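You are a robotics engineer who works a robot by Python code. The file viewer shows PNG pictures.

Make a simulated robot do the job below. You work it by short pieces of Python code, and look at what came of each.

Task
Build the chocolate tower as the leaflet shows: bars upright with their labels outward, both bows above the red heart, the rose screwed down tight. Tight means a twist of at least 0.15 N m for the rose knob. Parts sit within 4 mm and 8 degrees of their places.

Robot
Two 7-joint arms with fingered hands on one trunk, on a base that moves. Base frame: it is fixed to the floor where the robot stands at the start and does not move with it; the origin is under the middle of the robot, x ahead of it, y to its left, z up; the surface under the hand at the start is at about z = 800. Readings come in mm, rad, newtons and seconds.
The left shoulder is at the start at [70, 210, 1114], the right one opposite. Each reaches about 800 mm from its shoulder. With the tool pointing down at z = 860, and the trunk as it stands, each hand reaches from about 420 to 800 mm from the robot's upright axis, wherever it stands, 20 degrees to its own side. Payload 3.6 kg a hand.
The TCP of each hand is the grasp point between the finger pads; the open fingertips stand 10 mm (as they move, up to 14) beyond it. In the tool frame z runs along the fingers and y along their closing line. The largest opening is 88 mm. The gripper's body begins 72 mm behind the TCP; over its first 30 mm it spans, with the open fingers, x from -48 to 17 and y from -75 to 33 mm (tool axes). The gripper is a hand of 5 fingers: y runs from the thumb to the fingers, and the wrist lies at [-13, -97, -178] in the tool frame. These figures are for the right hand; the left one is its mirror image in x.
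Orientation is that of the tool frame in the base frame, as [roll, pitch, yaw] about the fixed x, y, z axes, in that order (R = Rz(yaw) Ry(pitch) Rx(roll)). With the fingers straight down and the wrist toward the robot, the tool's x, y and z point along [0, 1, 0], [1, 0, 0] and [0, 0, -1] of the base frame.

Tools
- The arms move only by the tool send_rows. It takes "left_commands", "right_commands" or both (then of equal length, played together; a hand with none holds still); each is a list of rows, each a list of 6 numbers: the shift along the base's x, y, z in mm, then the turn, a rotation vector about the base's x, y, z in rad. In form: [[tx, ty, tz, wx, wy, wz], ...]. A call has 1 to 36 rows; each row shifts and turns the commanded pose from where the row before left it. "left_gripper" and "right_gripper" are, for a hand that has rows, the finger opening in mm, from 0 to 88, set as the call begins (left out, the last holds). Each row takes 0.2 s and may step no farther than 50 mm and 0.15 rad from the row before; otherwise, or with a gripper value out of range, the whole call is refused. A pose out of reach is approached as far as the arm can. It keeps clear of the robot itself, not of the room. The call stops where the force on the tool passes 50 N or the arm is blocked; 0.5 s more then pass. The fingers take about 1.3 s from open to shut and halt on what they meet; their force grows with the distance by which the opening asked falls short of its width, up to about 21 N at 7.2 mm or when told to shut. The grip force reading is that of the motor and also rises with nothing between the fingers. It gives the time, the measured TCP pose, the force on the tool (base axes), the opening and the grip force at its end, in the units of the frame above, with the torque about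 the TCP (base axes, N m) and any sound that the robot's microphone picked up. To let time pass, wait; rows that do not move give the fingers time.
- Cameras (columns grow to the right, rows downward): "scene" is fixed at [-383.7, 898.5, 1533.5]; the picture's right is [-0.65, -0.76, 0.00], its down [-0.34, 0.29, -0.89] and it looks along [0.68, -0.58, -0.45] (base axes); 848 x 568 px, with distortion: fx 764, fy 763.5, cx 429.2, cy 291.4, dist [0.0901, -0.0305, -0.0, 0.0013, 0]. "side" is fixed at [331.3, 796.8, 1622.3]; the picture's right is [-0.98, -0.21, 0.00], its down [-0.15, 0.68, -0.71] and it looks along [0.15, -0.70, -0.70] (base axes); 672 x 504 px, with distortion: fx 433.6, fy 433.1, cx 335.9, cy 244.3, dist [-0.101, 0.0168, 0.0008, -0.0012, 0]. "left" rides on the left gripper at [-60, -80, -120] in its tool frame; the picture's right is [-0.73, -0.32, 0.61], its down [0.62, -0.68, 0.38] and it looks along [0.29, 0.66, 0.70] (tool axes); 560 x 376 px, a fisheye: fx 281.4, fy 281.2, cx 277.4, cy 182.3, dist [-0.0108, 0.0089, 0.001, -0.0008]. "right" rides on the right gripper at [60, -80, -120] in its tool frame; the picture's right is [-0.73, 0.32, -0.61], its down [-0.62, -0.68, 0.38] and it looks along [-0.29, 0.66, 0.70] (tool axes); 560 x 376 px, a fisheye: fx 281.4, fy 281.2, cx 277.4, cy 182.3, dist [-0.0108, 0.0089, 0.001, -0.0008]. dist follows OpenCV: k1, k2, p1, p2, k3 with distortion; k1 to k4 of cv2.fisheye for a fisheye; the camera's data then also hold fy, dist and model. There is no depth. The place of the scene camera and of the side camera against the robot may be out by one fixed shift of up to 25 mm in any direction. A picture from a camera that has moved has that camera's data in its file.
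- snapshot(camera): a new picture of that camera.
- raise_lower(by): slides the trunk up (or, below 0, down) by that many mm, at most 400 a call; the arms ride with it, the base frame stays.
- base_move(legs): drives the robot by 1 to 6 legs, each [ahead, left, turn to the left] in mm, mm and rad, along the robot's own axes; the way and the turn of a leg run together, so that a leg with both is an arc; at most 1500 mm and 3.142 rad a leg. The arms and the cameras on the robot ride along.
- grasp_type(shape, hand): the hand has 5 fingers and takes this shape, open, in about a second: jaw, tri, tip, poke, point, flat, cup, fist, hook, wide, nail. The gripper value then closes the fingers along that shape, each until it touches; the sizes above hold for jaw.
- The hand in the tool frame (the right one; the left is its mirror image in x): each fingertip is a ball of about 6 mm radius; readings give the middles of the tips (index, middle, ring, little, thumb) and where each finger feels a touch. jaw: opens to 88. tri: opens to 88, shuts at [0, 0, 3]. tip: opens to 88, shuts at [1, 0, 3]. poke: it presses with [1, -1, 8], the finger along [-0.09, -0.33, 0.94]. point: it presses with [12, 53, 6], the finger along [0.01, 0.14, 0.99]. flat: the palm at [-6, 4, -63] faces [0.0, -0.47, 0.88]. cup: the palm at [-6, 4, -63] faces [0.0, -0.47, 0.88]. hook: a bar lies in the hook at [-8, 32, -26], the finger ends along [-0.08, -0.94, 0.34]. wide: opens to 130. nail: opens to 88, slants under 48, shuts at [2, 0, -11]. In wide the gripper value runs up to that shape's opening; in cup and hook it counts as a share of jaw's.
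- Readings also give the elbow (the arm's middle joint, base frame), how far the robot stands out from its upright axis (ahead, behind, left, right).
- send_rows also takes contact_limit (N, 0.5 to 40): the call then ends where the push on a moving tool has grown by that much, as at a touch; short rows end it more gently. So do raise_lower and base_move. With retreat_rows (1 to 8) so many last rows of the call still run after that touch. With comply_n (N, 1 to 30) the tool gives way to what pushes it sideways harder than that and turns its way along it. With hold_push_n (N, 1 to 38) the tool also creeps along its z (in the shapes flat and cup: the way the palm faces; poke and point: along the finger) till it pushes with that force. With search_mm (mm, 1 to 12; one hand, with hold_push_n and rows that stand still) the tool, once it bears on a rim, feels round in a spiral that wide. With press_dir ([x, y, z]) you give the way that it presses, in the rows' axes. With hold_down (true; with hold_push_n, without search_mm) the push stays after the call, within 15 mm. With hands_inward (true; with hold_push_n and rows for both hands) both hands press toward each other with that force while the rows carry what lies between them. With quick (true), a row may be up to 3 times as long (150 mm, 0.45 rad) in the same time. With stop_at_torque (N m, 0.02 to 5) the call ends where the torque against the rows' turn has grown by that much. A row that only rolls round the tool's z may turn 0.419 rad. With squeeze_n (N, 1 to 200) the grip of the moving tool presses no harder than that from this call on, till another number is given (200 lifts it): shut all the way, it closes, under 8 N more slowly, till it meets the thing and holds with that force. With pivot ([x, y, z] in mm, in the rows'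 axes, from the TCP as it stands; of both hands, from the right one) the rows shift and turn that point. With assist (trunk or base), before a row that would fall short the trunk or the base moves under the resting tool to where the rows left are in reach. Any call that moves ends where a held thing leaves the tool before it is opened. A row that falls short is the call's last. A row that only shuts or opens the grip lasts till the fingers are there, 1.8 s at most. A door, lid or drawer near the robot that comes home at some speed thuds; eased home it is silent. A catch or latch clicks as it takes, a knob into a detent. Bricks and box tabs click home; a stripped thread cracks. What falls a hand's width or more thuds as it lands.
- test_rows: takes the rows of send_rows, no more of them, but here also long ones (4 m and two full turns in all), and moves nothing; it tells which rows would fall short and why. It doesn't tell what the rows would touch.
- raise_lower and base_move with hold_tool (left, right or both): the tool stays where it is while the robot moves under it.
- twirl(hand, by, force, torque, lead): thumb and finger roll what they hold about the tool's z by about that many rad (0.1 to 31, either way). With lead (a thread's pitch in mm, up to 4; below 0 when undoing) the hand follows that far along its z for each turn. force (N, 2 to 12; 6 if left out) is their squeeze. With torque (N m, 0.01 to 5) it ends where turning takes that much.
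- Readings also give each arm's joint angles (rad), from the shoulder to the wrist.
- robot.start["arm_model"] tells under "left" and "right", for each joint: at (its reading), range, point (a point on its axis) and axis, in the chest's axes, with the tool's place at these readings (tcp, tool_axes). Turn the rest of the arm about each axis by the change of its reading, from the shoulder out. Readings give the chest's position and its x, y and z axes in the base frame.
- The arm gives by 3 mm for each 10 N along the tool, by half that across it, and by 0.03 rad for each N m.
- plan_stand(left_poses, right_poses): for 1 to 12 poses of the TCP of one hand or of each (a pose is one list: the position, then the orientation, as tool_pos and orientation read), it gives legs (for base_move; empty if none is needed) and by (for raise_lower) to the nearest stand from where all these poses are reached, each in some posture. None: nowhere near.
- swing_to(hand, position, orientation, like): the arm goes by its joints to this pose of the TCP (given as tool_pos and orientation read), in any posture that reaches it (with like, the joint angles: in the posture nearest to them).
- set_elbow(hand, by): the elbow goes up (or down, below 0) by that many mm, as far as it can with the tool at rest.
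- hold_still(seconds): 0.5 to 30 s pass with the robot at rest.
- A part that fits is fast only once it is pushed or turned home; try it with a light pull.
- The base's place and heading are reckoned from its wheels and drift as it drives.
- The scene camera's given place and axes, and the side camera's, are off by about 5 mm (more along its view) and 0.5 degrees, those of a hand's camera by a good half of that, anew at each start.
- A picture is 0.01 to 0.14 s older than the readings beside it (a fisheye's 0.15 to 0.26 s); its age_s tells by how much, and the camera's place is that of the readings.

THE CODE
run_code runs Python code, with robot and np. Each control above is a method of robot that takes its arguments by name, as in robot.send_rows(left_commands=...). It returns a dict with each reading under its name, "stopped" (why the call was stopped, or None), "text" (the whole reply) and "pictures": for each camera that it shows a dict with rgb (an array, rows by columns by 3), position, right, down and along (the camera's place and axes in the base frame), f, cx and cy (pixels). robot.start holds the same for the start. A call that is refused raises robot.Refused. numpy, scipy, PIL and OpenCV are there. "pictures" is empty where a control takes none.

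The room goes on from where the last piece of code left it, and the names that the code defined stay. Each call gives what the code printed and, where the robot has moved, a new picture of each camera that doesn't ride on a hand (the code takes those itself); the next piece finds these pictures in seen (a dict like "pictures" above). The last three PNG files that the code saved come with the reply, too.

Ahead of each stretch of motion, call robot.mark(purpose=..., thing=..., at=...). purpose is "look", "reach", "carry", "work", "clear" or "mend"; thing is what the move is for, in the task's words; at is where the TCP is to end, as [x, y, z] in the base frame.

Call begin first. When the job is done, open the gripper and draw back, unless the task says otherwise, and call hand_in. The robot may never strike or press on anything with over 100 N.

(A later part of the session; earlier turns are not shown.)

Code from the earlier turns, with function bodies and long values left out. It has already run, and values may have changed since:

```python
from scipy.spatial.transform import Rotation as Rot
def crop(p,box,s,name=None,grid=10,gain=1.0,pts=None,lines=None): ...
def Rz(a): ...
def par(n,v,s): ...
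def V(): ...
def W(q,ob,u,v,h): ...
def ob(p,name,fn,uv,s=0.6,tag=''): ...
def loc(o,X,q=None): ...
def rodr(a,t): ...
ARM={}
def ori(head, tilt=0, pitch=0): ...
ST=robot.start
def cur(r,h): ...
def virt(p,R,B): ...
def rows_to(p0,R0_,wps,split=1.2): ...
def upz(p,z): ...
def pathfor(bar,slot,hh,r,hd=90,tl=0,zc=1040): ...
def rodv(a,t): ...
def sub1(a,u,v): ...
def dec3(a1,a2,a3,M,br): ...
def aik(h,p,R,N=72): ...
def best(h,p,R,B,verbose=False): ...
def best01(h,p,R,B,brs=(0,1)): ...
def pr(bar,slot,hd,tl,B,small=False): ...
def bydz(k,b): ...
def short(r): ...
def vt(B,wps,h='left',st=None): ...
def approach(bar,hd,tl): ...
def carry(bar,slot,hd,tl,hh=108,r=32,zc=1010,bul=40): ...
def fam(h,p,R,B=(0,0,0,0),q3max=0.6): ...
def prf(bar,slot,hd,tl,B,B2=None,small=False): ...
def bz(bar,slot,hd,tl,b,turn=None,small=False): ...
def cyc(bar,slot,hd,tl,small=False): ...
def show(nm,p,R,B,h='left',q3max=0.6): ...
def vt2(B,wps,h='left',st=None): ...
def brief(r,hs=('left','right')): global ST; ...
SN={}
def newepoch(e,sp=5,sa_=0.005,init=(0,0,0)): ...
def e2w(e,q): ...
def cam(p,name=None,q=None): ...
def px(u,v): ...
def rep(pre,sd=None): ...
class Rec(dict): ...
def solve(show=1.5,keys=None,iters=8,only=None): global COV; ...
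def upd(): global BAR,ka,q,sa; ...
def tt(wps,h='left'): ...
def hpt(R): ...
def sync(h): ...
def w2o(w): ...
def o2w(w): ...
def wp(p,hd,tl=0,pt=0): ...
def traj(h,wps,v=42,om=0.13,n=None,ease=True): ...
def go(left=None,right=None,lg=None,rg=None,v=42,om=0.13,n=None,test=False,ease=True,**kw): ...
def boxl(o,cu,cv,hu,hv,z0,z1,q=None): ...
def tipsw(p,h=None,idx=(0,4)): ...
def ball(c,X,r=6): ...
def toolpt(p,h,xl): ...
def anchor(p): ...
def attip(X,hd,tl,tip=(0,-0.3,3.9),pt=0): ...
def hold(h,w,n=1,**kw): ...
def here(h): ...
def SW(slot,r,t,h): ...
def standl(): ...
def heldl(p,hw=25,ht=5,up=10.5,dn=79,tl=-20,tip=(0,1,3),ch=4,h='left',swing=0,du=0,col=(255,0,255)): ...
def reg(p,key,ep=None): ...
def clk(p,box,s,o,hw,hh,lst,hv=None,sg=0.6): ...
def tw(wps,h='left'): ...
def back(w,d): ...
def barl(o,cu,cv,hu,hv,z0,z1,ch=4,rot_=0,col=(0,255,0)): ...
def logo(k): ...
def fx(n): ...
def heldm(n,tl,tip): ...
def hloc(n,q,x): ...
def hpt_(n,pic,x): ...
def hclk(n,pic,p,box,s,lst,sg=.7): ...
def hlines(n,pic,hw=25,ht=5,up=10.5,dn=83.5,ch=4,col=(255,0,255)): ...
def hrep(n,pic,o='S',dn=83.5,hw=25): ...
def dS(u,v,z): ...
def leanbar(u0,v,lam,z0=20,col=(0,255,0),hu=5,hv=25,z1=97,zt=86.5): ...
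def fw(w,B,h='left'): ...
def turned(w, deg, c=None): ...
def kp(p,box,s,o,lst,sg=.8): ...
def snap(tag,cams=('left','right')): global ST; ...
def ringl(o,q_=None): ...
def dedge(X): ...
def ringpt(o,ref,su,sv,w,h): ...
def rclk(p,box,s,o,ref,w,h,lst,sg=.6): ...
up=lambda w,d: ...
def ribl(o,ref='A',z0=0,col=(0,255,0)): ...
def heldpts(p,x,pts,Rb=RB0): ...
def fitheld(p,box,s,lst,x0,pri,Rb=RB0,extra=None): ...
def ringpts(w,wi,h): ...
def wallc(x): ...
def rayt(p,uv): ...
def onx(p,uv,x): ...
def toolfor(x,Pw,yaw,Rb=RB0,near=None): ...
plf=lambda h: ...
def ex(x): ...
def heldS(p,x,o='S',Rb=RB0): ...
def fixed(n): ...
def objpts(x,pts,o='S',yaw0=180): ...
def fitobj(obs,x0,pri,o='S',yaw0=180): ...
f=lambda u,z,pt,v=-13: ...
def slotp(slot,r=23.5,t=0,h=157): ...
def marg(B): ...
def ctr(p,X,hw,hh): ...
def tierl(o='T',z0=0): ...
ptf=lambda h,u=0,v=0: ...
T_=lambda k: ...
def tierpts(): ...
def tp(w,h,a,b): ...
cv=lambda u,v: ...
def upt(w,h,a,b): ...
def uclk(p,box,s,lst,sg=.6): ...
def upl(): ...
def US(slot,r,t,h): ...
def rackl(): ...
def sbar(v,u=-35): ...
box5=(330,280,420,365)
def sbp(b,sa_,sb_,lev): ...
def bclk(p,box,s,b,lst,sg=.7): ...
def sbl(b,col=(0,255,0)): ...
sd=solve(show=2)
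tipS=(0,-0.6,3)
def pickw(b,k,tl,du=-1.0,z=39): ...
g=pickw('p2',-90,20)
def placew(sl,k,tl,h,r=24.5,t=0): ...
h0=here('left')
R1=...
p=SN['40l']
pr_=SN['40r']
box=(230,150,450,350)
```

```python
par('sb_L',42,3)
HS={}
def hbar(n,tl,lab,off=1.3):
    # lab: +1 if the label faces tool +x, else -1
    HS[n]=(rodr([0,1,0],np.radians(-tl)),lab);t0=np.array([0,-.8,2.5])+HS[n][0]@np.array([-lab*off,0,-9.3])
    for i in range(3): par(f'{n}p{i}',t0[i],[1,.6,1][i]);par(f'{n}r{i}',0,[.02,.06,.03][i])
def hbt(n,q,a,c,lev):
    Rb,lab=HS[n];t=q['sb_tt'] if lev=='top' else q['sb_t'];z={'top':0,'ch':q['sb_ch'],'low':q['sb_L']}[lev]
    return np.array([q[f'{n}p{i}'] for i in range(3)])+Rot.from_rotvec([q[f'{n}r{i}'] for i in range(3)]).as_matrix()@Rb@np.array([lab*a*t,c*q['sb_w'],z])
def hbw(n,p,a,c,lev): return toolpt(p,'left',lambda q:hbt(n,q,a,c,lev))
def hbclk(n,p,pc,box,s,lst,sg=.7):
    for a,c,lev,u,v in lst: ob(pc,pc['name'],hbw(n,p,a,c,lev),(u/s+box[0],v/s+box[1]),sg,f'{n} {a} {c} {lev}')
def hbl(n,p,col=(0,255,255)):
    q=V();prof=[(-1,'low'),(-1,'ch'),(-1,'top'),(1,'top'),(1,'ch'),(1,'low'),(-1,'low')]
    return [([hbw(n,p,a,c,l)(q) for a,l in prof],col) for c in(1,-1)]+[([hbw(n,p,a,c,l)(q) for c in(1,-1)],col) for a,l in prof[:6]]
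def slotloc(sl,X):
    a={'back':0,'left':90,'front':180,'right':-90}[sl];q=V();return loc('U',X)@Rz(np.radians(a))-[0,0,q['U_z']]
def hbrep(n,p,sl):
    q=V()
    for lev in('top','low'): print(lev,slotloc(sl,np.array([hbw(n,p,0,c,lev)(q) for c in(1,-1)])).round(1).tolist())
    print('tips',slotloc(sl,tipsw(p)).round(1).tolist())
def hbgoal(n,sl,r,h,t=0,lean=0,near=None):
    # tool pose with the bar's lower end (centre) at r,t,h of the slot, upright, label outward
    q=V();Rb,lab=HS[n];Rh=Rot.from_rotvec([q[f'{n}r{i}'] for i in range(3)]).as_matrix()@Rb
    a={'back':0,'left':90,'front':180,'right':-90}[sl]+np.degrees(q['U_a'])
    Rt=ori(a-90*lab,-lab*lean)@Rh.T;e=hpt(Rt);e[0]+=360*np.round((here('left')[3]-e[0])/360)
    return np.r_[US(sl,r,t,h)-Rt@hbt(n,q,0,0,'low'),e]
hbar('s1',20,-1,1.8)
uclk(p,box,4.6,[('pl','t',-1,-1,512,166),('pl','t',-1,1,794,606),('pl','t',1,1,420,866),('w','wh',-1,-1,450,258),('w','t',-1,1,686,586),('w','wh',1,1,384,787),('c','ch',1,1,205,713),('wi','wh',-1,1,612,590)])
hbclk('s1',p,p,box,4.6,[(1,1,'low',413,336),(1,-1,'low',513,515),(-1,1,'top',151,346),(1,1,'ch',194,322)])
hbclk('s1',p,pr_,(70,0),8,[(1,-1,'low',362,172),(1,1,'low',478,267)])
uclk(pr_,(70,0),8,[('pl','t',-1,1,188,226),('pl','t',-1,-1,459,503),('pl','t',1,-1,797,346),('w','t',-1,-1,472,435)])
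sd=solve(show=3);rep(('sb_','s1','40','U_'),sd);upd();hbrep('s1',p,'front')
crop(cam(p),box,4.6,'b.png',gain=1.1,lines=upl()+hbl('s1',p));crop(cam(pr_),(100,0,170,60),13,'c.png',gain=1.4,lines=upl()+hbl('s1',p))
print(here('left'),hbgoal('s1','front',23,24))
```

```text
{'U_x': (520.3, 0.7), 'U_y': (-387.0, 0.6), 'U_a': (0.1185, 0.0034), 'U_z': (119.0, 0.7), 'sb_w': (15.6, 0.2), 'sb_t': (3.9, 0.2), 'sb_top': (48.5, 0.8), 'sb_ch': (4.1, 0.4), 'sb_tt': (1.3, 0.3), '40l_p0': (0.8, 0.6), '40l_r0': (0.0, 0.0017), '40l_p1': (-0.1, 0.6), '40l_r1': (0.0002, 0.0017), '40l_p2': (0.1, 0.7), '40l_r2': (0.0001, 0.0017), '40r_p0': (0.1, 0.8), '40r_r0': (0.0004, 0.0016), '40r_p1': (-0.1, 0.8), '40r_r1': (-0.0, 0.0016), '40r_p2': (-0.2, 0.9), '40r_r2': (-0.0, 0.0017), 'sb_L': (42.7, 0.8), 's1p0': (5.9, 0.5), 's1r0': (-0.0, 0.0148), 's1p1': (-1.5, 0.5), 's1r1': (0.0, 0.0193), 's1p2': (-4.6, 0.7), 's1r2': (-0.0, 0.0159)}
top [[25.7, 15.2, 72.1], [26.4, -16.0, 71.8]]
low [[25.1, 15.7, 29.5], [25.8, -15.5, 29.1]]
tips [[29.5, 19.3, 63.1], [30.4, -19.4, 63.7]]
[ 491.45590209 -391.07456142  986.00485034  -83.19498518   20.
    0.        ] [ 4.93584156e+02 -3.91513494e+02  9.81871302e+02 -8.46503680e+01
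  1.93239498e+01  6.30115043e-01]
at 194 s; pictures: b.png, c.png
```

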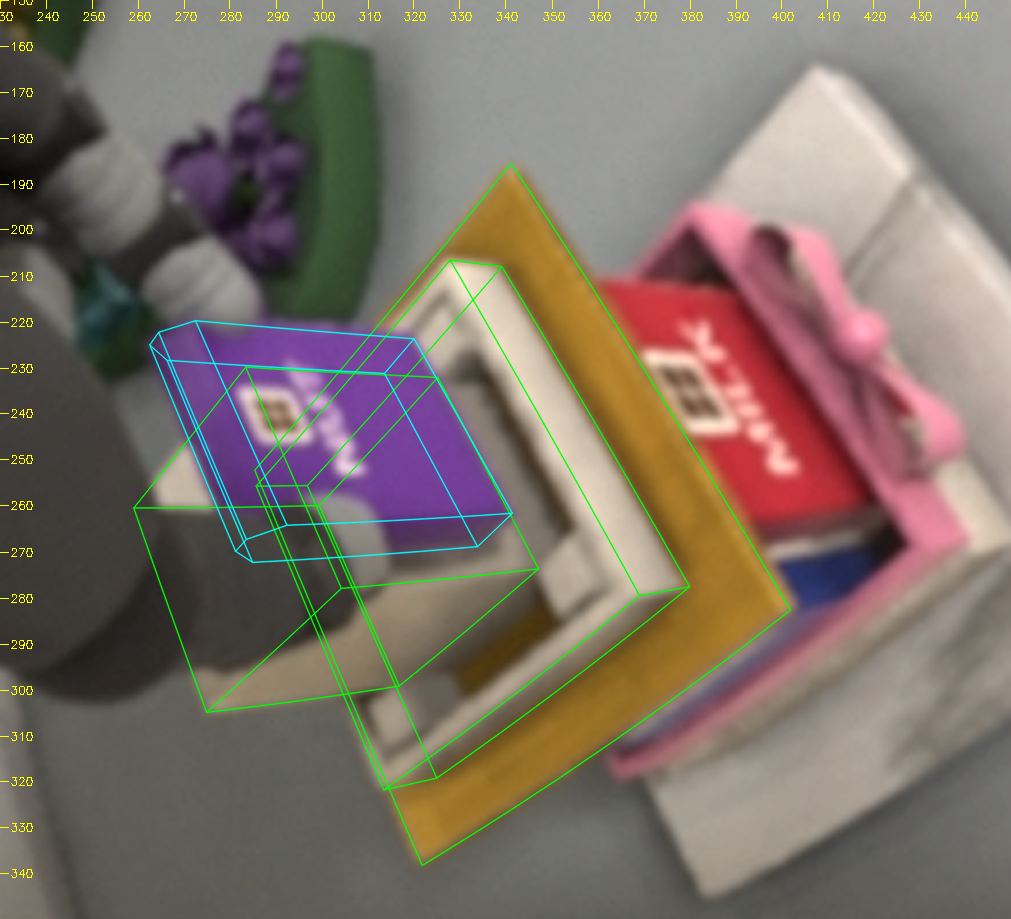

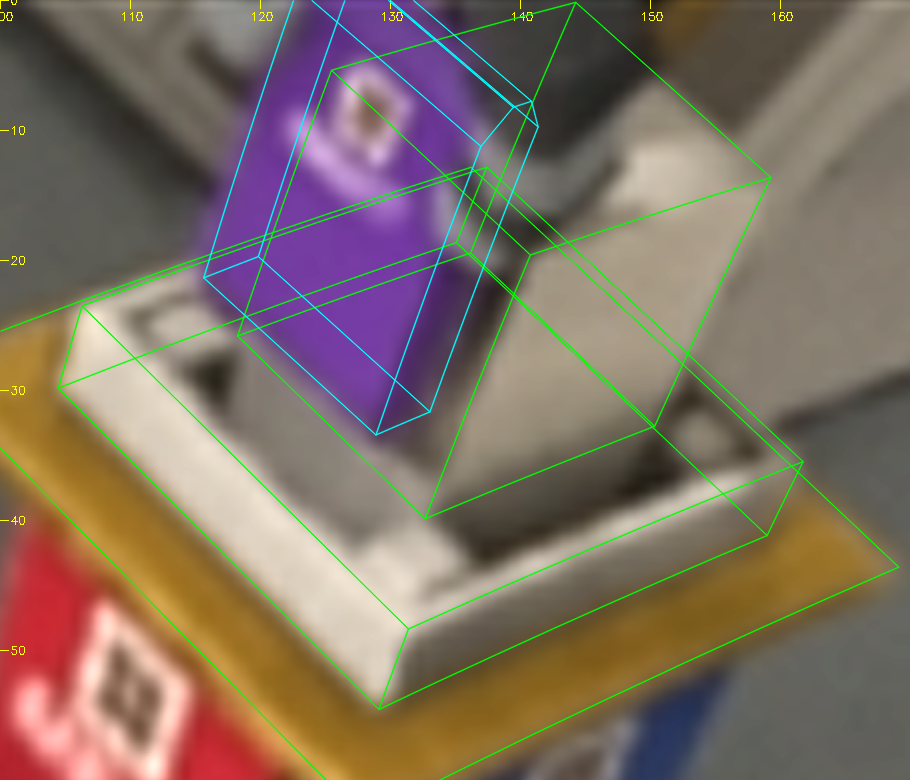

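```python
anchor(p)
r=go(left=[hbgoal('s1','front',23.2,23),hbgoal('s1','front',23.0,15),hbgoal('s1','front',23.0,4.5)],v=3.5,om=.02,contact_limit=2.5)
snap('41');p=SN['41l'];pr_=SN['41r']
hbrep('s1',p,'front')
crop(cam(p),box,4.6,'b.png',gain=1.1,lines=upl()+hbl('s1',p));crop(cam(pr_),(100,0,170,60),13,'c.png',gain=1.4)
```

```text
anchor shift [-0.83 -0.57  1.12  0.02  0.16 -0.09]
stopped: None | t 196.4 base [134.6, -197.7, -0.306] chest [140.2, -202.9, 1349.6]
  left [495.0, -388.7, 962.3] [-3.133, -0.332, 0.108] F [1.5, 0.3, 0.8] M [0.0, 0.0, -0.01] w 25.4 gf 12.4 q [1.187, 0.293, -1.92, 1.93, 0.33, -1.018, 0.803]
   > left_touch: [[-1.1, 14.9, 3.1], -, -, -, [1.3, -17.1, 2.4]]
   > left joints allow a turn about the tool's z of: [0.698, -0.524]
  err left [ 0.4 -0.5 -0.1] [-0.16  0.29  0.31] tips [[-0.4, 18.2, 2.6], [0.7, -21.4, 2.7]]
  pic 41l vs last reading [-0.   0.4  1. ]
  pic 41r vs last reading [-0.4  0.4  1. ]
top [[22.5, 15.7, 48.0], [22.6, -15.5, 48.0]]
low [[22.7, 15.7, 5.4], [22.8, -15.5, 5.3]]
tips [[26.5, 19.6, 39.0], [24.8, -20.0, 39.6]]
at 196 s; pictures: scene, side, b.png, c.png
```

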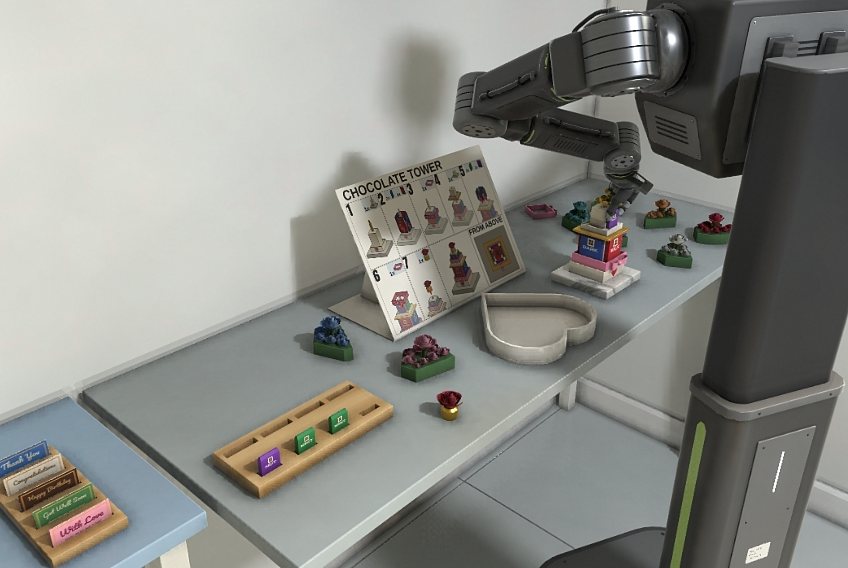

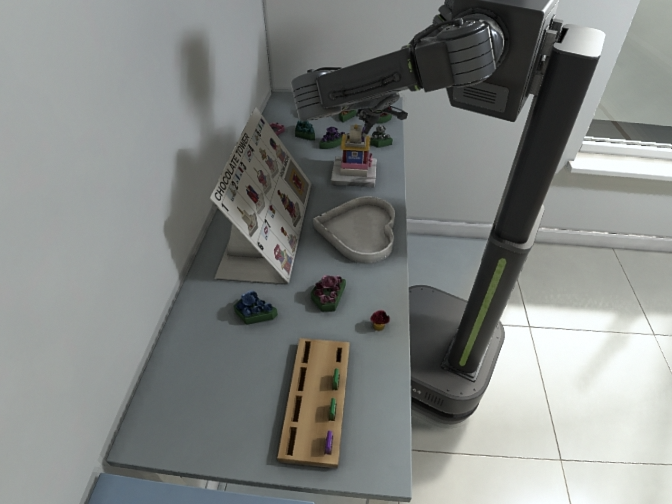

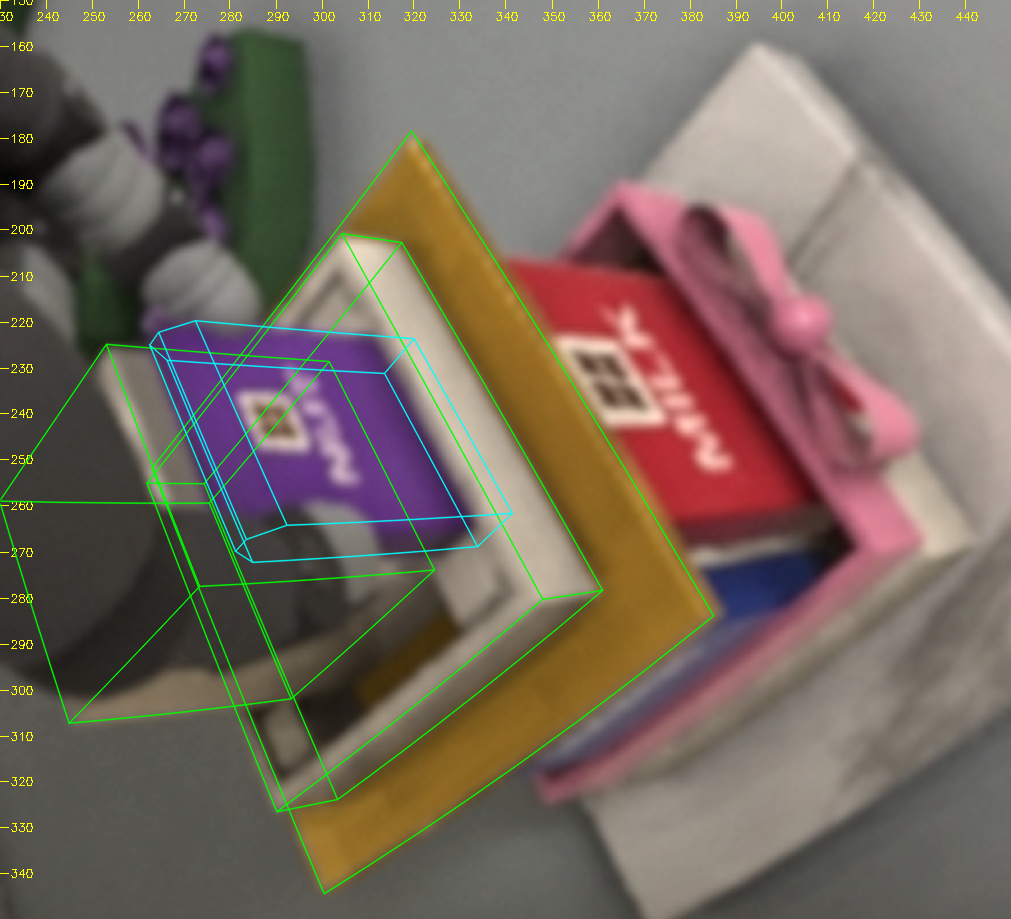

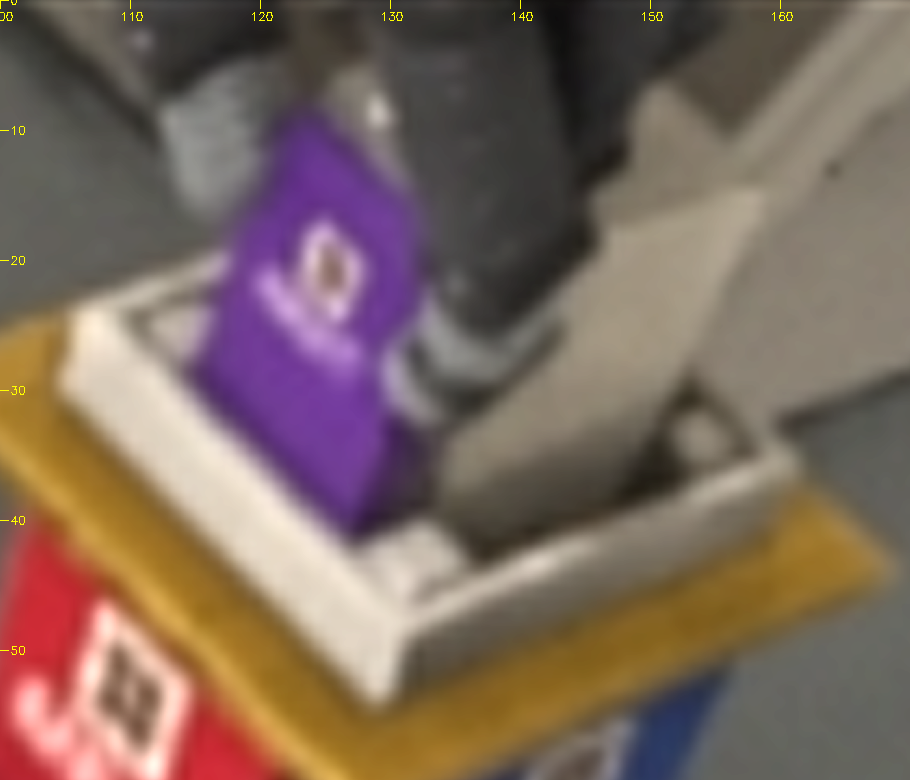

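```python
h0=here('left')
def outw(sl,d,z):
    a={'back':0,'left':90,'front':180,'right':-90}[sl];return dS(*(Rz(np.radians(a))@np.array([d,0,z])))
for tl in(-20,-12):
  g=pickw('g2',90,tl)
  for mid in([wp((505,-250,1015),-70,15),wp((555,0,1015),-22,2),wp((540,270,985),48,-8)],[wp((505,-250,1015),-60,10),wp((555,0,1015),5,0),wp((520,270,975),70,-12)]):
    A=[h0+outw('front',3,28)]+mid+[up(g,50),g]
    R=[up(g,60),wp((540,230,1005),55,tl),wp((560,0,1020),20,tl),wp((540,-240,1030),8,tl),placew('left',0,tl,70),placew('left',0,tl,38)]
    print(tl,tw(A),'|',tw(A+R))
```

```text
-20 every row is in reach | left row 10 (row 10: joint 4 at its end ; short by 204.0 mm and 0.175 rad; another posture of the arm reaches 
-20 left row 3 (row 3: joint 4 at its end ; short by 128.0 mm and 0.576 rad; another posture of the arm reaches th | left row 3, 10 (row 3: joint 4 at its end ; short by 128.0 mm and 0.576 rad; another posture of the arm reache
-12 every row is in reach | left row 10 (row 10: joint 4, 6 at its end ; short by 216.0 mm and 0.192 rad; another posture of the arm reach
-12 left row 3 (row 3: joint 4 at its end ; short by 128.0 mm and 0.576 rad; another posture of the arm reaches th | left row 3, 10 (row 3: joint 4 at its end ; short by 128.0 mm and 0.576 rad; another posture of the arm reache
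at 196 s; pictures: scene, side
```

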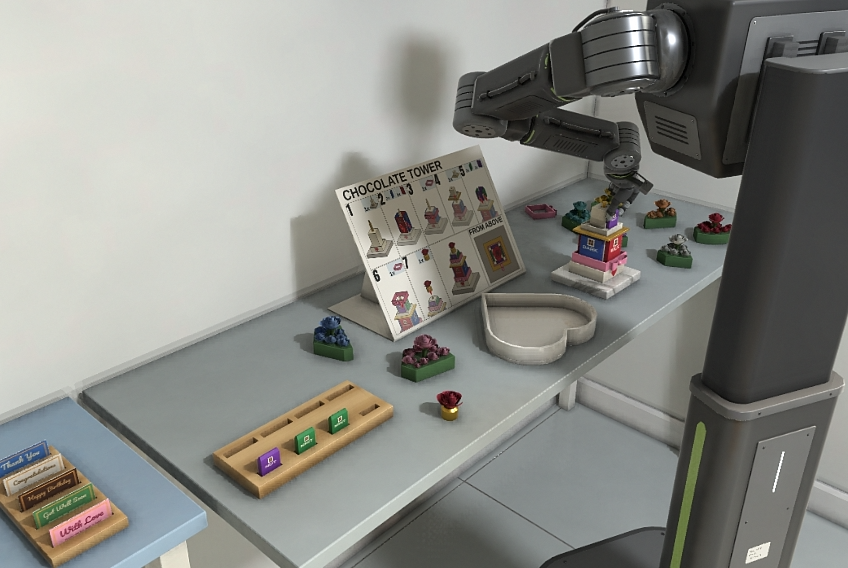

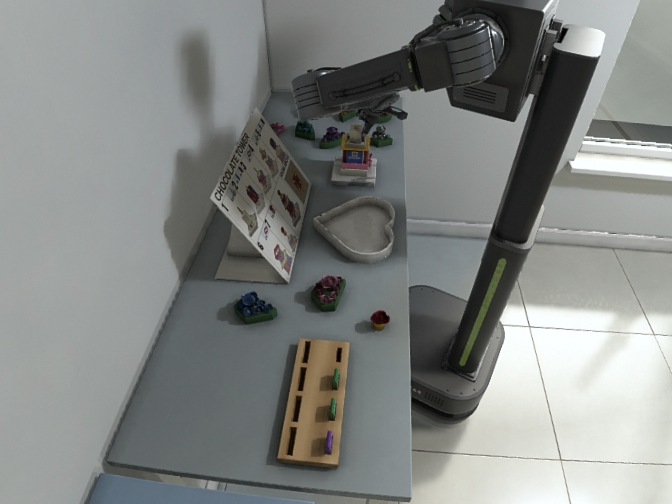

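```python
print(ARM['left']['d4'][[0,-1]])
def wdist(w,h='left'):
    x=w2o(w);Rc_=np.array(ST['chest axes']).T;S_=np.array(ST['chest position'])+Rc_@ARM[h]['pt'][1]
    return round(float(np.linalg.norm(x[:3]+ori(*x[3:])@ARM[h]['wl']-S_)))
for tl in(-20,-12):
  g=pickw('g2',90,tl)
  mid=[wp((510,-250,1010),-70,15),wp((575,0,995),-25,2),wp((540,270,975),48,-8)]
  A=[h0+outw('front',3,28)]+mid+[up(g,50),g]
  for m in((590,20,975),(600,20,960)):
    R=[up(g,60),wp((550,250,975),55,tl),wp(m,12,tl),wp((560,-200,1010),4,tl),placew('left',0,tl,88,34),placew('left',0,tl,38)]
    print(tl,m,tw(A),'|',tw(A+R),[wdist(w) for w in A+R])
```

```text
[599.00494133 240.72208334]
-20 (590, 20, 975) every row is in reach | left row 11 (row 11: the arm would meet the robot's body; short by 68.0 mm and 0.017 rad; another posture of t [374, 283, 292, 365, 417, 453, 410, 358, 314, 282, 351, 385]
-20 (600, 20, 960) every row is in reach | left row 11 (row 11: the arm would meet the robot's body; short by 68.0 mm and 0.017 rad; another posture of t [374, 283, 292, 365, 417, 453, 410, 358, 331, 282, 351, 385]
-12 (590, 20, 975) every row is in reach | every row is in reach [374, 283, 292, 365, 418, 454, 411, 354, 305, 288, 366, 399]
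-12 (600, 20, 960) every row is in reach | every row is in reach [374, 283, 292, 365, 418, 454, 411, 354, 323, 288, 366, 399]
at 196 s; pictures: scene, side
```

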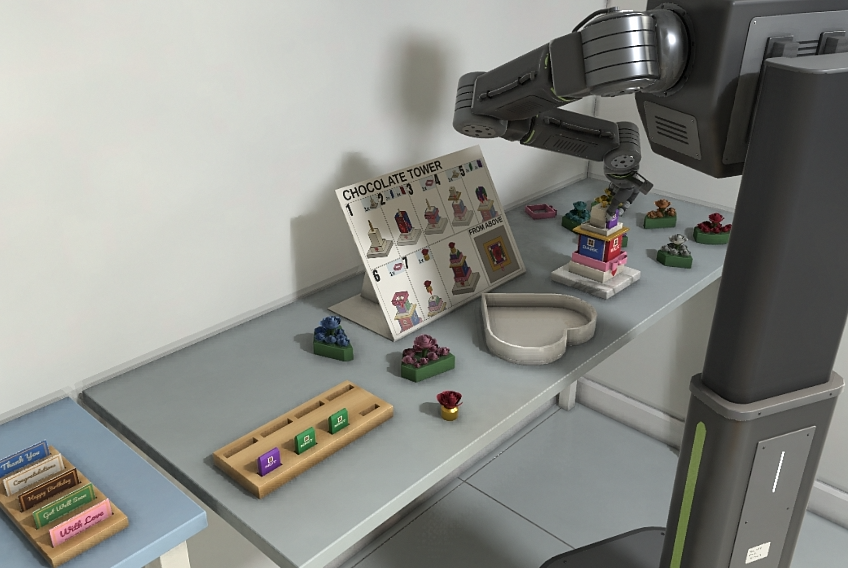

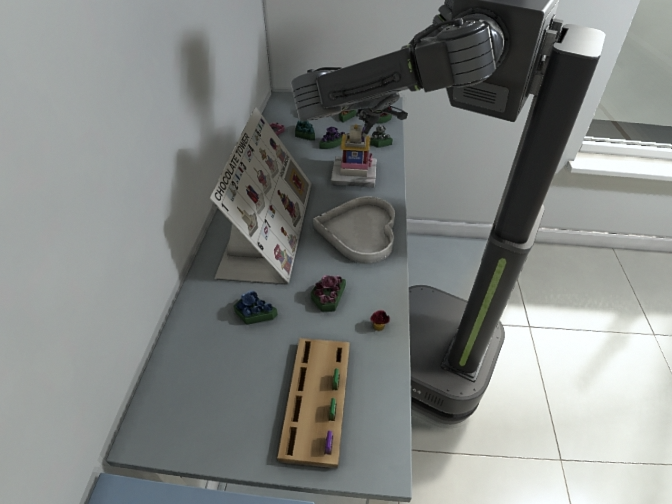

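```python
robot.mark(purpose='clear',thing='small purple bar',at=[round(float(x),1) for x in w2o(h0+outw('front',4,30))[:3]])
r=hold('left',37,n=2)
r=go(left=[h0+outw('front',2,14),h0+outw('front',5,32)],v=11)
snap('42');p=SN['42l'];pr_=SN['42r']
crop(cam(p),(260,160,450,350),5,'a.png',gain=1.1);crop(cam(pr_),(100,0,170,60),13,'b.png',gain=1.4)
g=pickw('g2',90,-12)
robot.mark(purpose='reach',thing='small green bar',at=[round(float(x),1) for x in w2o(g)[:3]])
r=go(left=[wp((512,-250,1010),-68,14),wp((575,0,995),-25,2),wp((535,270,965),48,-8),up(g,55),up(g,28)],lg=42,v=42,om=.135)
snap('43',('left',));p=SN['43l']
box=(250,160,420,330)
crop(cam(p),box,5.8,'c.png',gain=1.2,lines=rackl()+sbl('g2')+sbl('g1'),pts=tipsw(p))
```

```text
stopped: None | t 198.2 base [134.6, -197.7, -0.306] chest [140.1, -202.9, 1349.6]
  left [494.5, -389.0, 960.8] [-3.133, -0.332, 0.108] F [-0.1, -0.4, -0.9] M [0.02, 0.0, 0.03] w 36.9 gf 0.1 q [1.185, 0.291, -1.92, 1.927, 0.328, -1.018, 0.803]
   > left_mean force: [0.22, 0.29, 0.38]
   > right_mean force: [0.06, 0.11, -0.1]
   > left joints allow a turn about the tool's z of: [0.698, -0.524]
  tips [[-0.3, 24.2, 3.3], [-0.6, -26.0, 3.0]]
stopped: None | t 199.4 base [134.6, -197.7, -0.306] chest [138.4, -202.2, 1348.3]
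  left [488.7, -388.0, 994.1] [-3.133, -0.332, 0.108] F [-0.2, 0.0, -0.9] M [0.02, -0.02, -0.01] w 36.9 gf 0.0 q [1.257, 0.29, -1.899, 2.012, 0.4, -1.082, 0.815]
   > left joints allow a turn about the tool's z of: [2.443, -0.349]
  err left [-0.9  0.8 -0.3] [-0.16  0.29  0.31] tips [[-0.3, 24.2, 3.3], [-0.6, -26.0, 3.0]]
  pic 42l vs last reading [ 1.2 -0.8  0.3]
  pic 42r vs last reading [-0.4  0.4  1. ]
stopped: None | t 207.3 base [134.6, -197.7, -0.306] chest [138.4, -198.8, 1350.6]
  left [414.9, 368.4, 872.7] [-3.141, 0.208, -3.017] F [-0.8, 0.9, -0.1] M [0.03, -0.01, 0.02] w 40.9 gf 0.1 q [-0.654, 0.213, 0.888, 1.728, 0.024, -1.077, 1.449]
   > left joints allow a turn about the tool's z of: [1.047, -2.269]
  err left [0.4 2.3 0.3] [-0.04  0.08 -0.06] tips [[0.2, 26.8, 2.9], [0.1, -28.3, 3.9]]
  pic 43l vs last reading [-1.8  1.1  0.3]
at 207 s; pictures: scene, side, a.png, b.png, c.png
```

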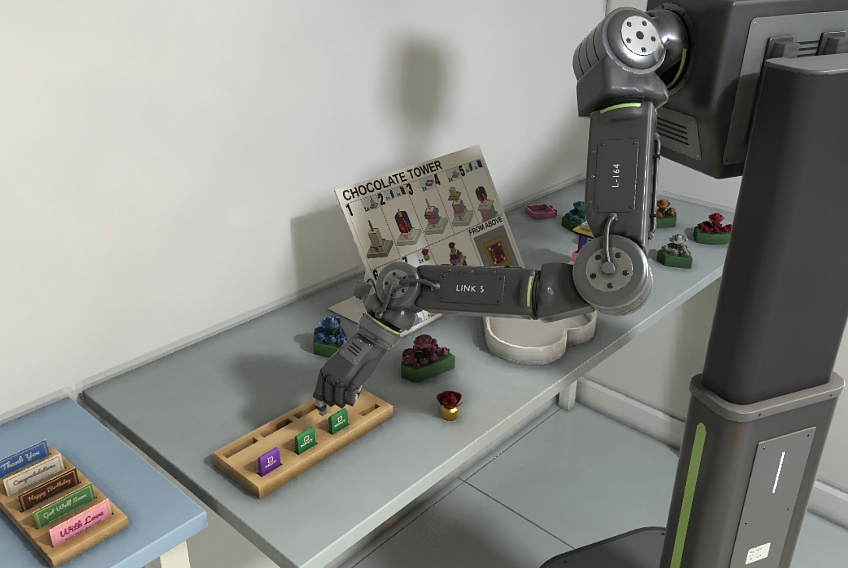

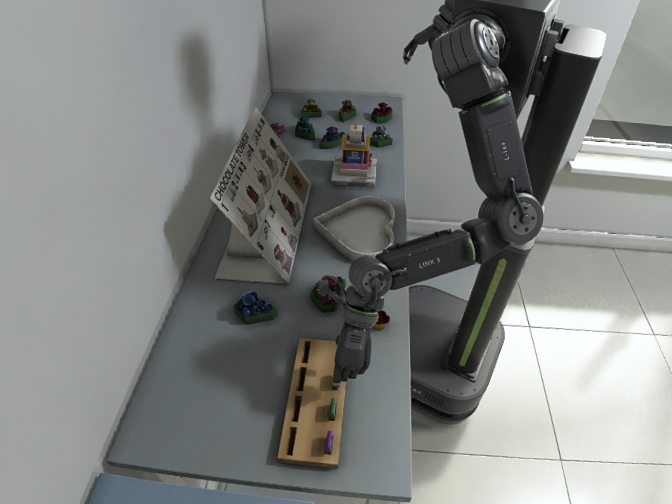

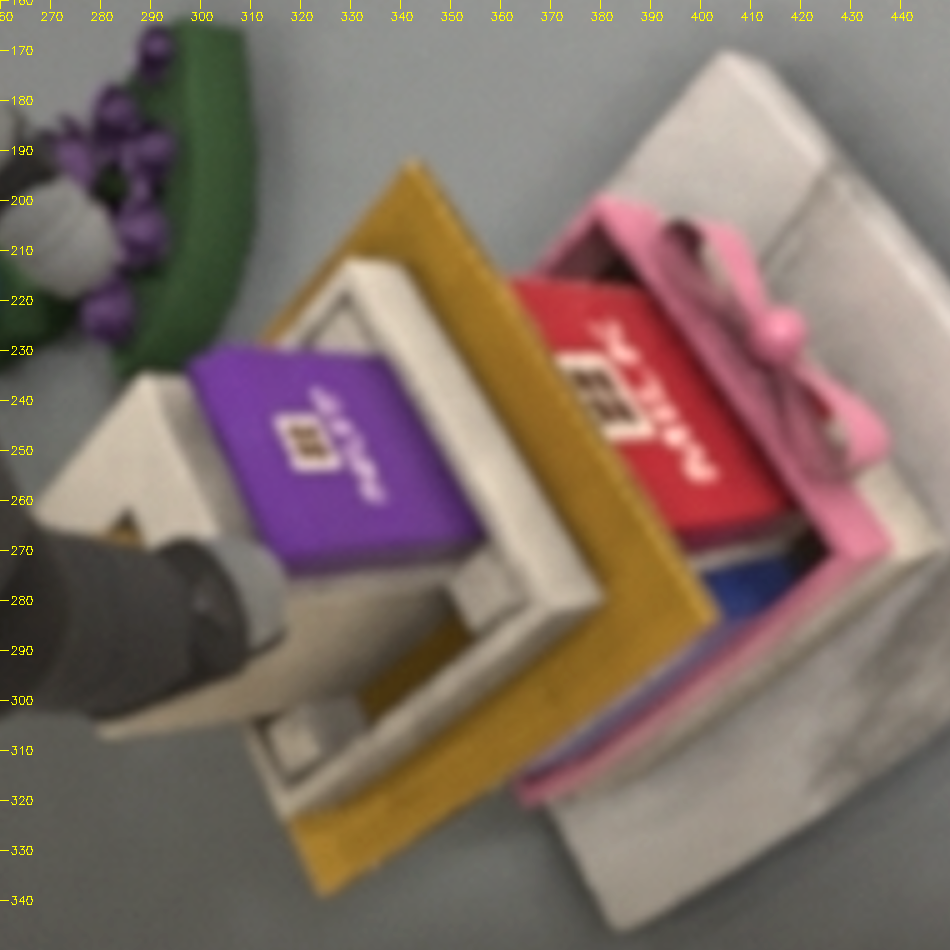

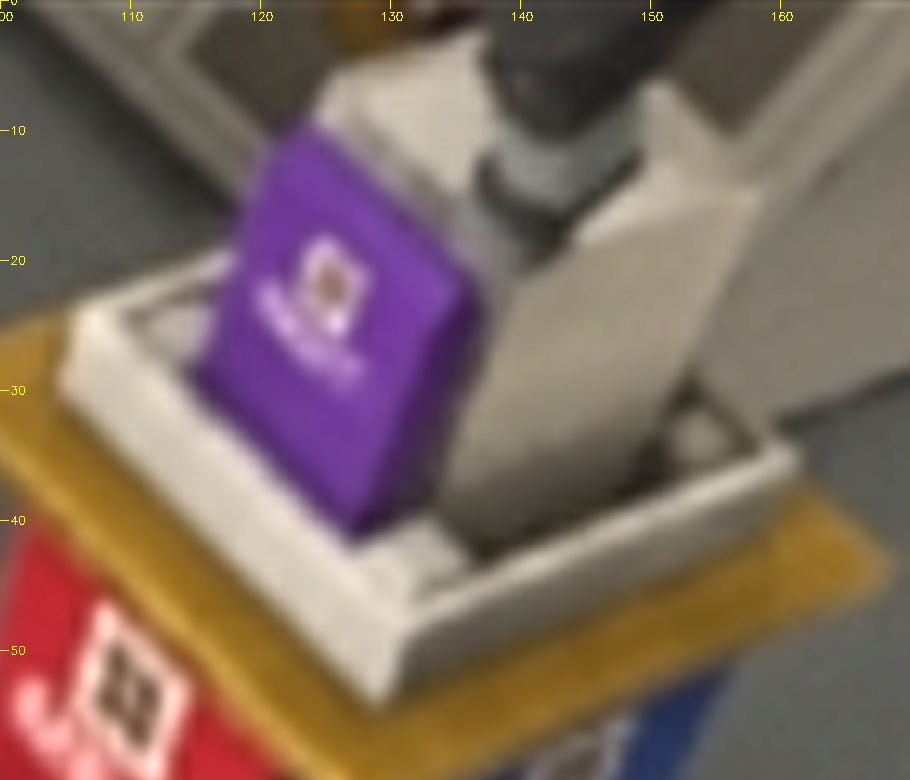

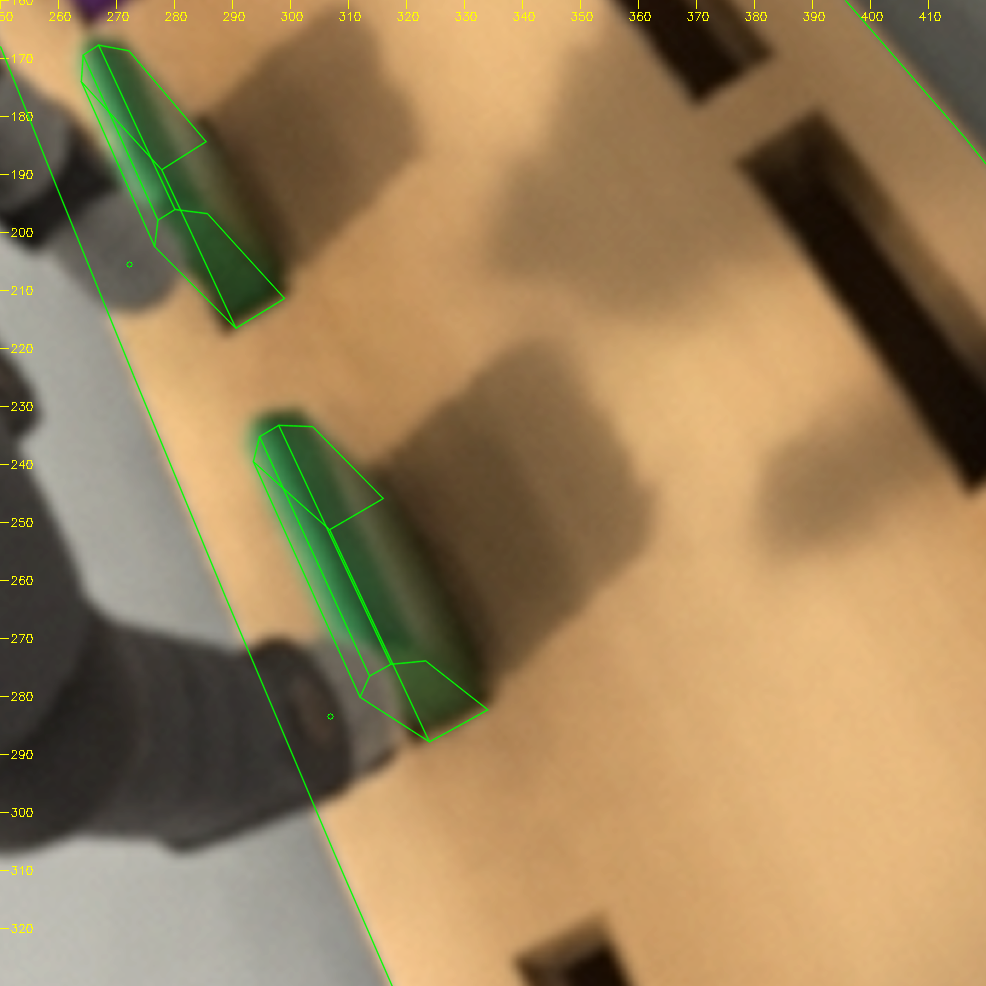

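```python
box=(255,155,345,295)
crop(cam(p),box,7,'a.png',gain=1.4)
print(ST['left_elbow'])
```

```text
[135.3, 113.0, 1105.6]
at 207 s; pictures: a.png
```

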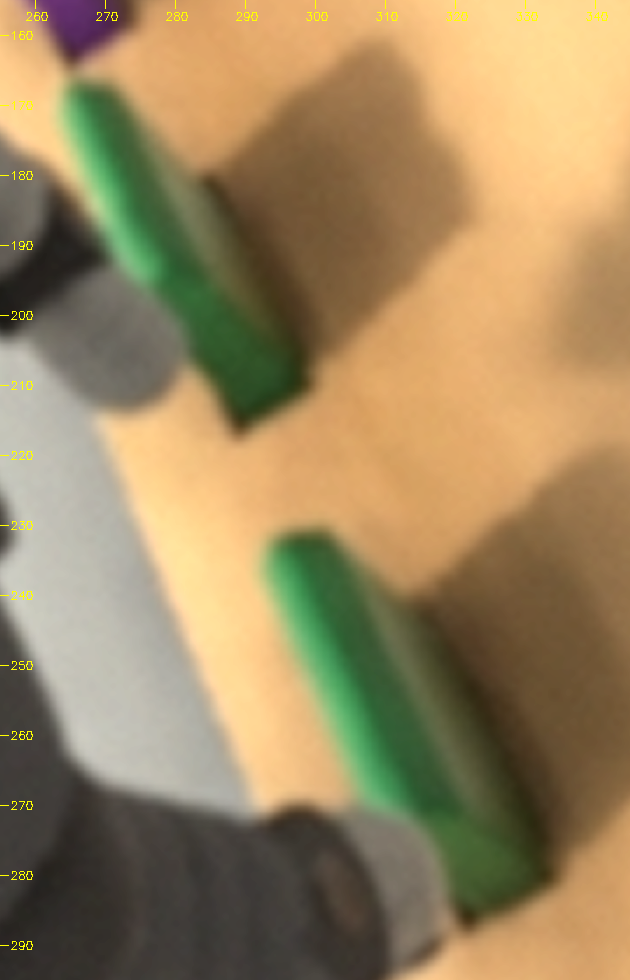

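```python
bclk(p,box,7,'g2',[(-1,1,'top',268,546),(1,1,'top',288,533),(1,1,'ch',330,530),(1,-1,'top',415,818),(1,-1,'ch',462,815),(1,-1,'base',551,870),(-1,-1,'base',472,918)])
bclk(p,box,7,'g1',[(-1,1,'top',63,93),(1,1,'top',78,83),(1,1,'ch',112,86),(1,-1,'top',168,278),(1,-1,'base',303,379),(-1,-1,'base',240,420)])
sd=solve(show=3);rep(('sb_','g1_','g2_','43'),sd);upd()
anchor(p);g=pickw('g2',90,-12,du=-.6)
r=go(left=[up(g,16),g],v=8)
r=hold('left',0,squeeze_n=12)
snap('44',('left',));p=SN['44l']
box=(240,170,380,310)
crop(cam(p),box,7,'a.png',gain=1.3,lines=sbl('g2')+sbl('g1'),pts=tipsw(p))
print(loc('K',tipsw(p)).round(1))
```

```text
{'sb_w': (15.5, 0.1), 'sb_t': (4.1, 0.2), 'sb_top': (48.7, 0.7), 'sb_ch': (3.9, 0.3), 'sb_tt': (1.1, 0.2), 'g1_u': (-35.0, 0.5), 'g1_v': (31.8, 0.8), 'g1_l': (-0.0, 0.0155), 'g2_u': (-35.0, 0.4), 'g2_v': (-32.7, 0.6), 'g2_l': (0.0, 0.0111), 'sb_L': (42.6, 0.8), '43l_p0': (0.2, 0.7), '43l_r0': (0.0004, 0.0017), '43l_p1': (-1.0, 0.7), '43l_r1': (-0.0001, 0.0017), '43l_p2': (-0.2, 0.8), '43l_r2': (0.0, 0.0018)}
anchor shift [-1.22  2.32  0.29 -0.15  0.14 -0.  ]
stopped: None | t 209.1 base [134.6, -197.7, -0.306] chest [138.5, -198.9, 1350.6]
  left [415.1, 365.2, 843.0] [3.137, 0.212, -3.01] F [-0.1, -0.8, -0.2] M [-0.01, 0.0, -0.01] w 40.9 gf 0.1 q [-0.602, 0.195, 0.862, 1.634, -0.042, -1.0, 1.477]
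   > left joints allow a turn about the tool's z of: [6.109, -0.524]
  err left [ 0.4 -1.6 -1.5] [ 0.27 -0.11  0.43] tips [[0.2, 26.8, 2.9], [0.1, -28.3, 3.9]]
stopped: None | t 210.3 base [134.6, -197.7, -0.306] chest [138.4, -198.8, 1350.6]
  left [414.9, 365.3, 843.0] [3.137, 0.212, -3.01] F [-0.3, -0.4, 0.3] M [-0.03, 0.0, 0.02] w 27.5 gf 12.3 q [-0.602, 0.195, 0.862, 1.634, -0.042, -1.0, 1.477]
   > left_mean force: [0.1, -0.1, 0.38]
   > left_touch: [[0.4, 17.1, 2.1], -, -, -, [0.7, -15.0, 1.5]]
   > right_mean force: [-0.25, 0.18, -0.11]
   > left joints allow a turn about the tool's z of: [6.109, -0.524]
  tips [[-0.3, 20.7, 2.6], [0.0, -19.1, 2.7]]
  pic 44l vs last reading [-0.8  0.6  0.1]
[[-36.2 -12.2  38.2]
 [-36.2 -52.   37.8]]
at 210 s; pictures: scene, side, a.png
```

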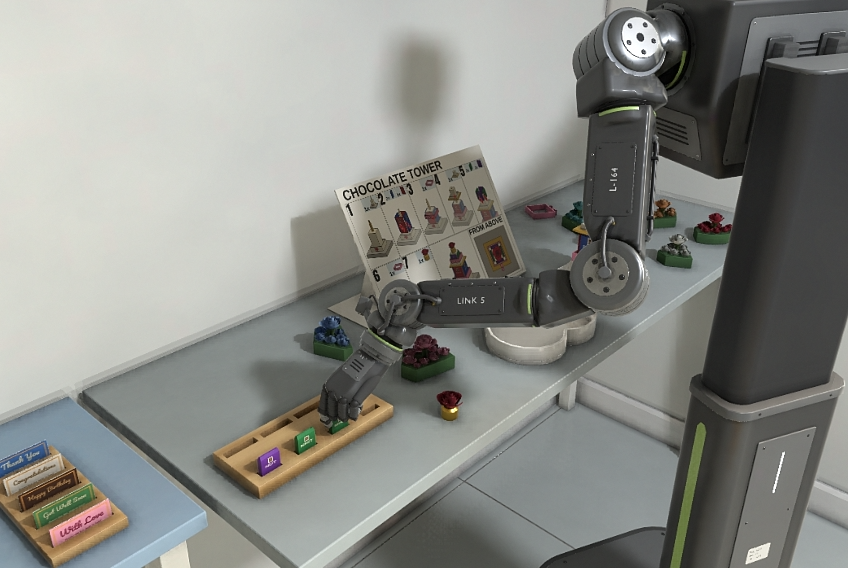

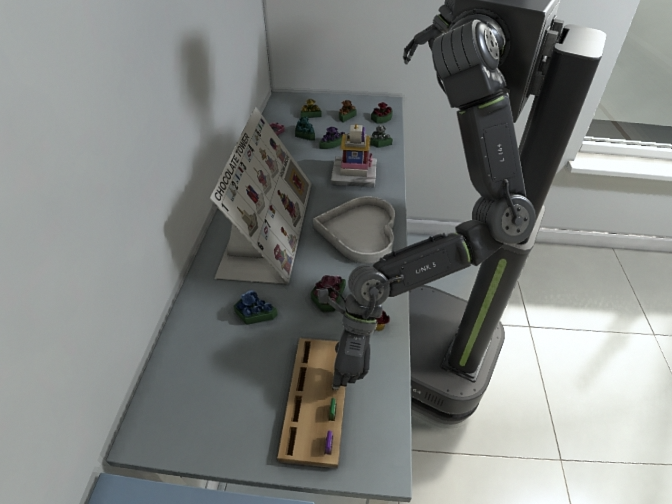

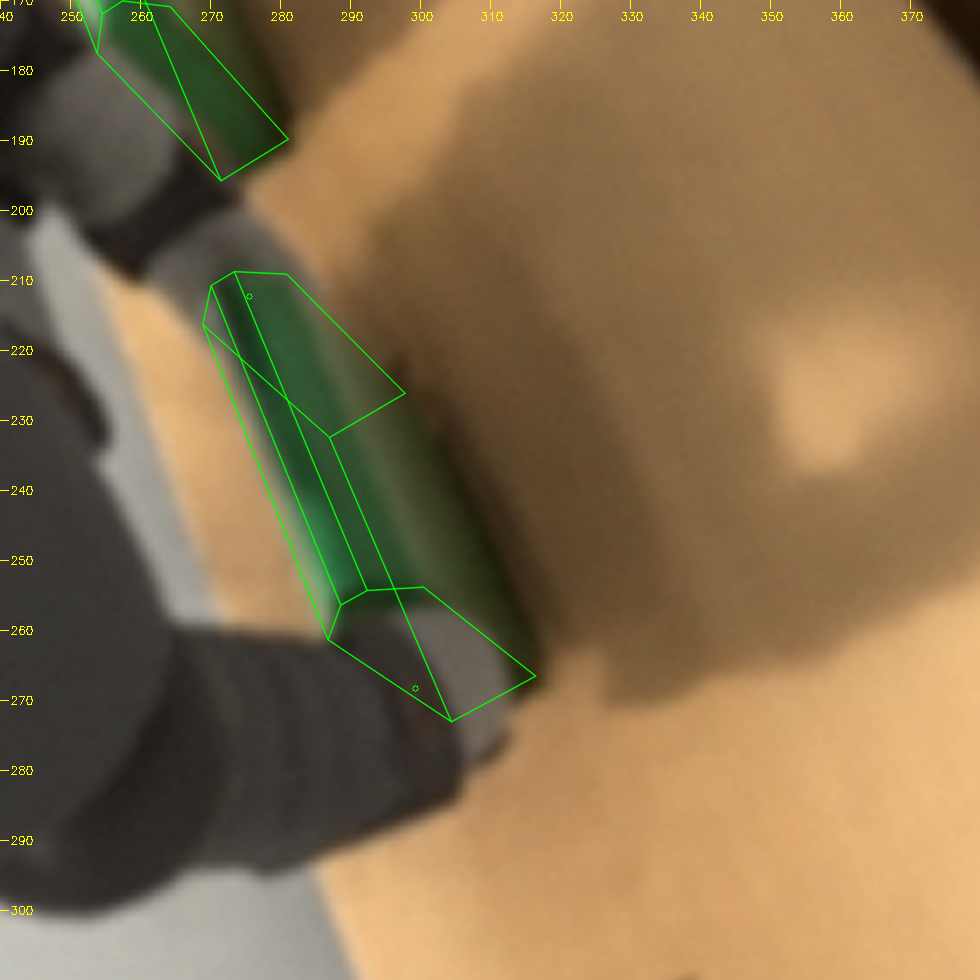

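```python
tl=-12
robot.mark(purpose='carry',thing='small green bar',at=[round(float(x),1) for x in w2o(placew('left',0,tl,38))[:3]])
h0=here('left')
R=[up(h0,70),wp((545,260,970),55,tl),wp((595,20,975),8,tl),wp((565,-200,1005),-2,tl),placew('left',0,tl,88,36),placew('left',0,tl,62,27.5)]
print(tw([up(h0,26)]+R+[placew('left',0,tl,36)]))
r=go(left=[up(h0,26)],v=8)
r=go(left=R,v=40)
snap('45');p=SN['45l'];pr_=SN['45r']
box=(240,160,440,350)
crop(cam(p),box,5,'a.png',gain=1.1);crop(cam(p),box,5,'b.png',gain=1.1,lines=upl());s=fixed('scene');crop(cam(s),(570,175,640,250),12,'c.png',gain=1.2)
```

```text
every row is in reach
stopped: None | t 211.9 base [134.6, -197.7, -0.306] chest [138.3, -198.8, 1350.5]
  left [415.0, 364.6, 868.5] [3.137, 0.212, -3.01] F [-0.4, 0.2, 0.3] M [-0.03, 0.02, -0.01] w 26.7 gf 12.1 q [-0.649, 0.208, 0.876, 1.726, 0.0, -1.073, 1.477]
   > left_touch: [[-0.3, 16.4, 3.1], -, -, -, [0.1, -14.9, 3.3]]
   > left joints allow a turn about the tool's z of: [1.222, -2.269]
  err left [ 0.3 -2.2 -2. ] [ 0.27 -0.11  0.43] tips [[0.2, 20.4, 3.2], [0.0, -19.1, 2.7]]
stopped: None | t 218.4 base [134.6, -197.7, -0.306] chest [139.8, -201.9, 1350.9]
  left [516.9, -356.3, 984.6] [-3.141, 0.215, 1.701] F [-0.1, -0.1, -0.3] M [0.02, -0.04, -0.01] w 26.7 gf 11.9 q [1.578, -0.003, -2.255, 1.944, 0.747, -1.407, 2.763]
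   > left_touch: [[0.2, 16.3, 2.7], -, -, -, [0.3, -15.7, 1.6]]
   > left joints allow a turn about the tool's z of: [6.283, -0.349]
  err left [-1.4 -0.9 -1.9] [-0.32 -0.01  0.18] tips [[0.2, 20.4, 3.2], [0.0, -19.1, 2.7]]
  pic 45l vs last reading [ 0.7 -0.6 -0.5]
  pic 45r vs last reading [ 0.5 -0.3  1.5]
at 218 s; pictures: scene, side, a.png, b.png, c.png
```

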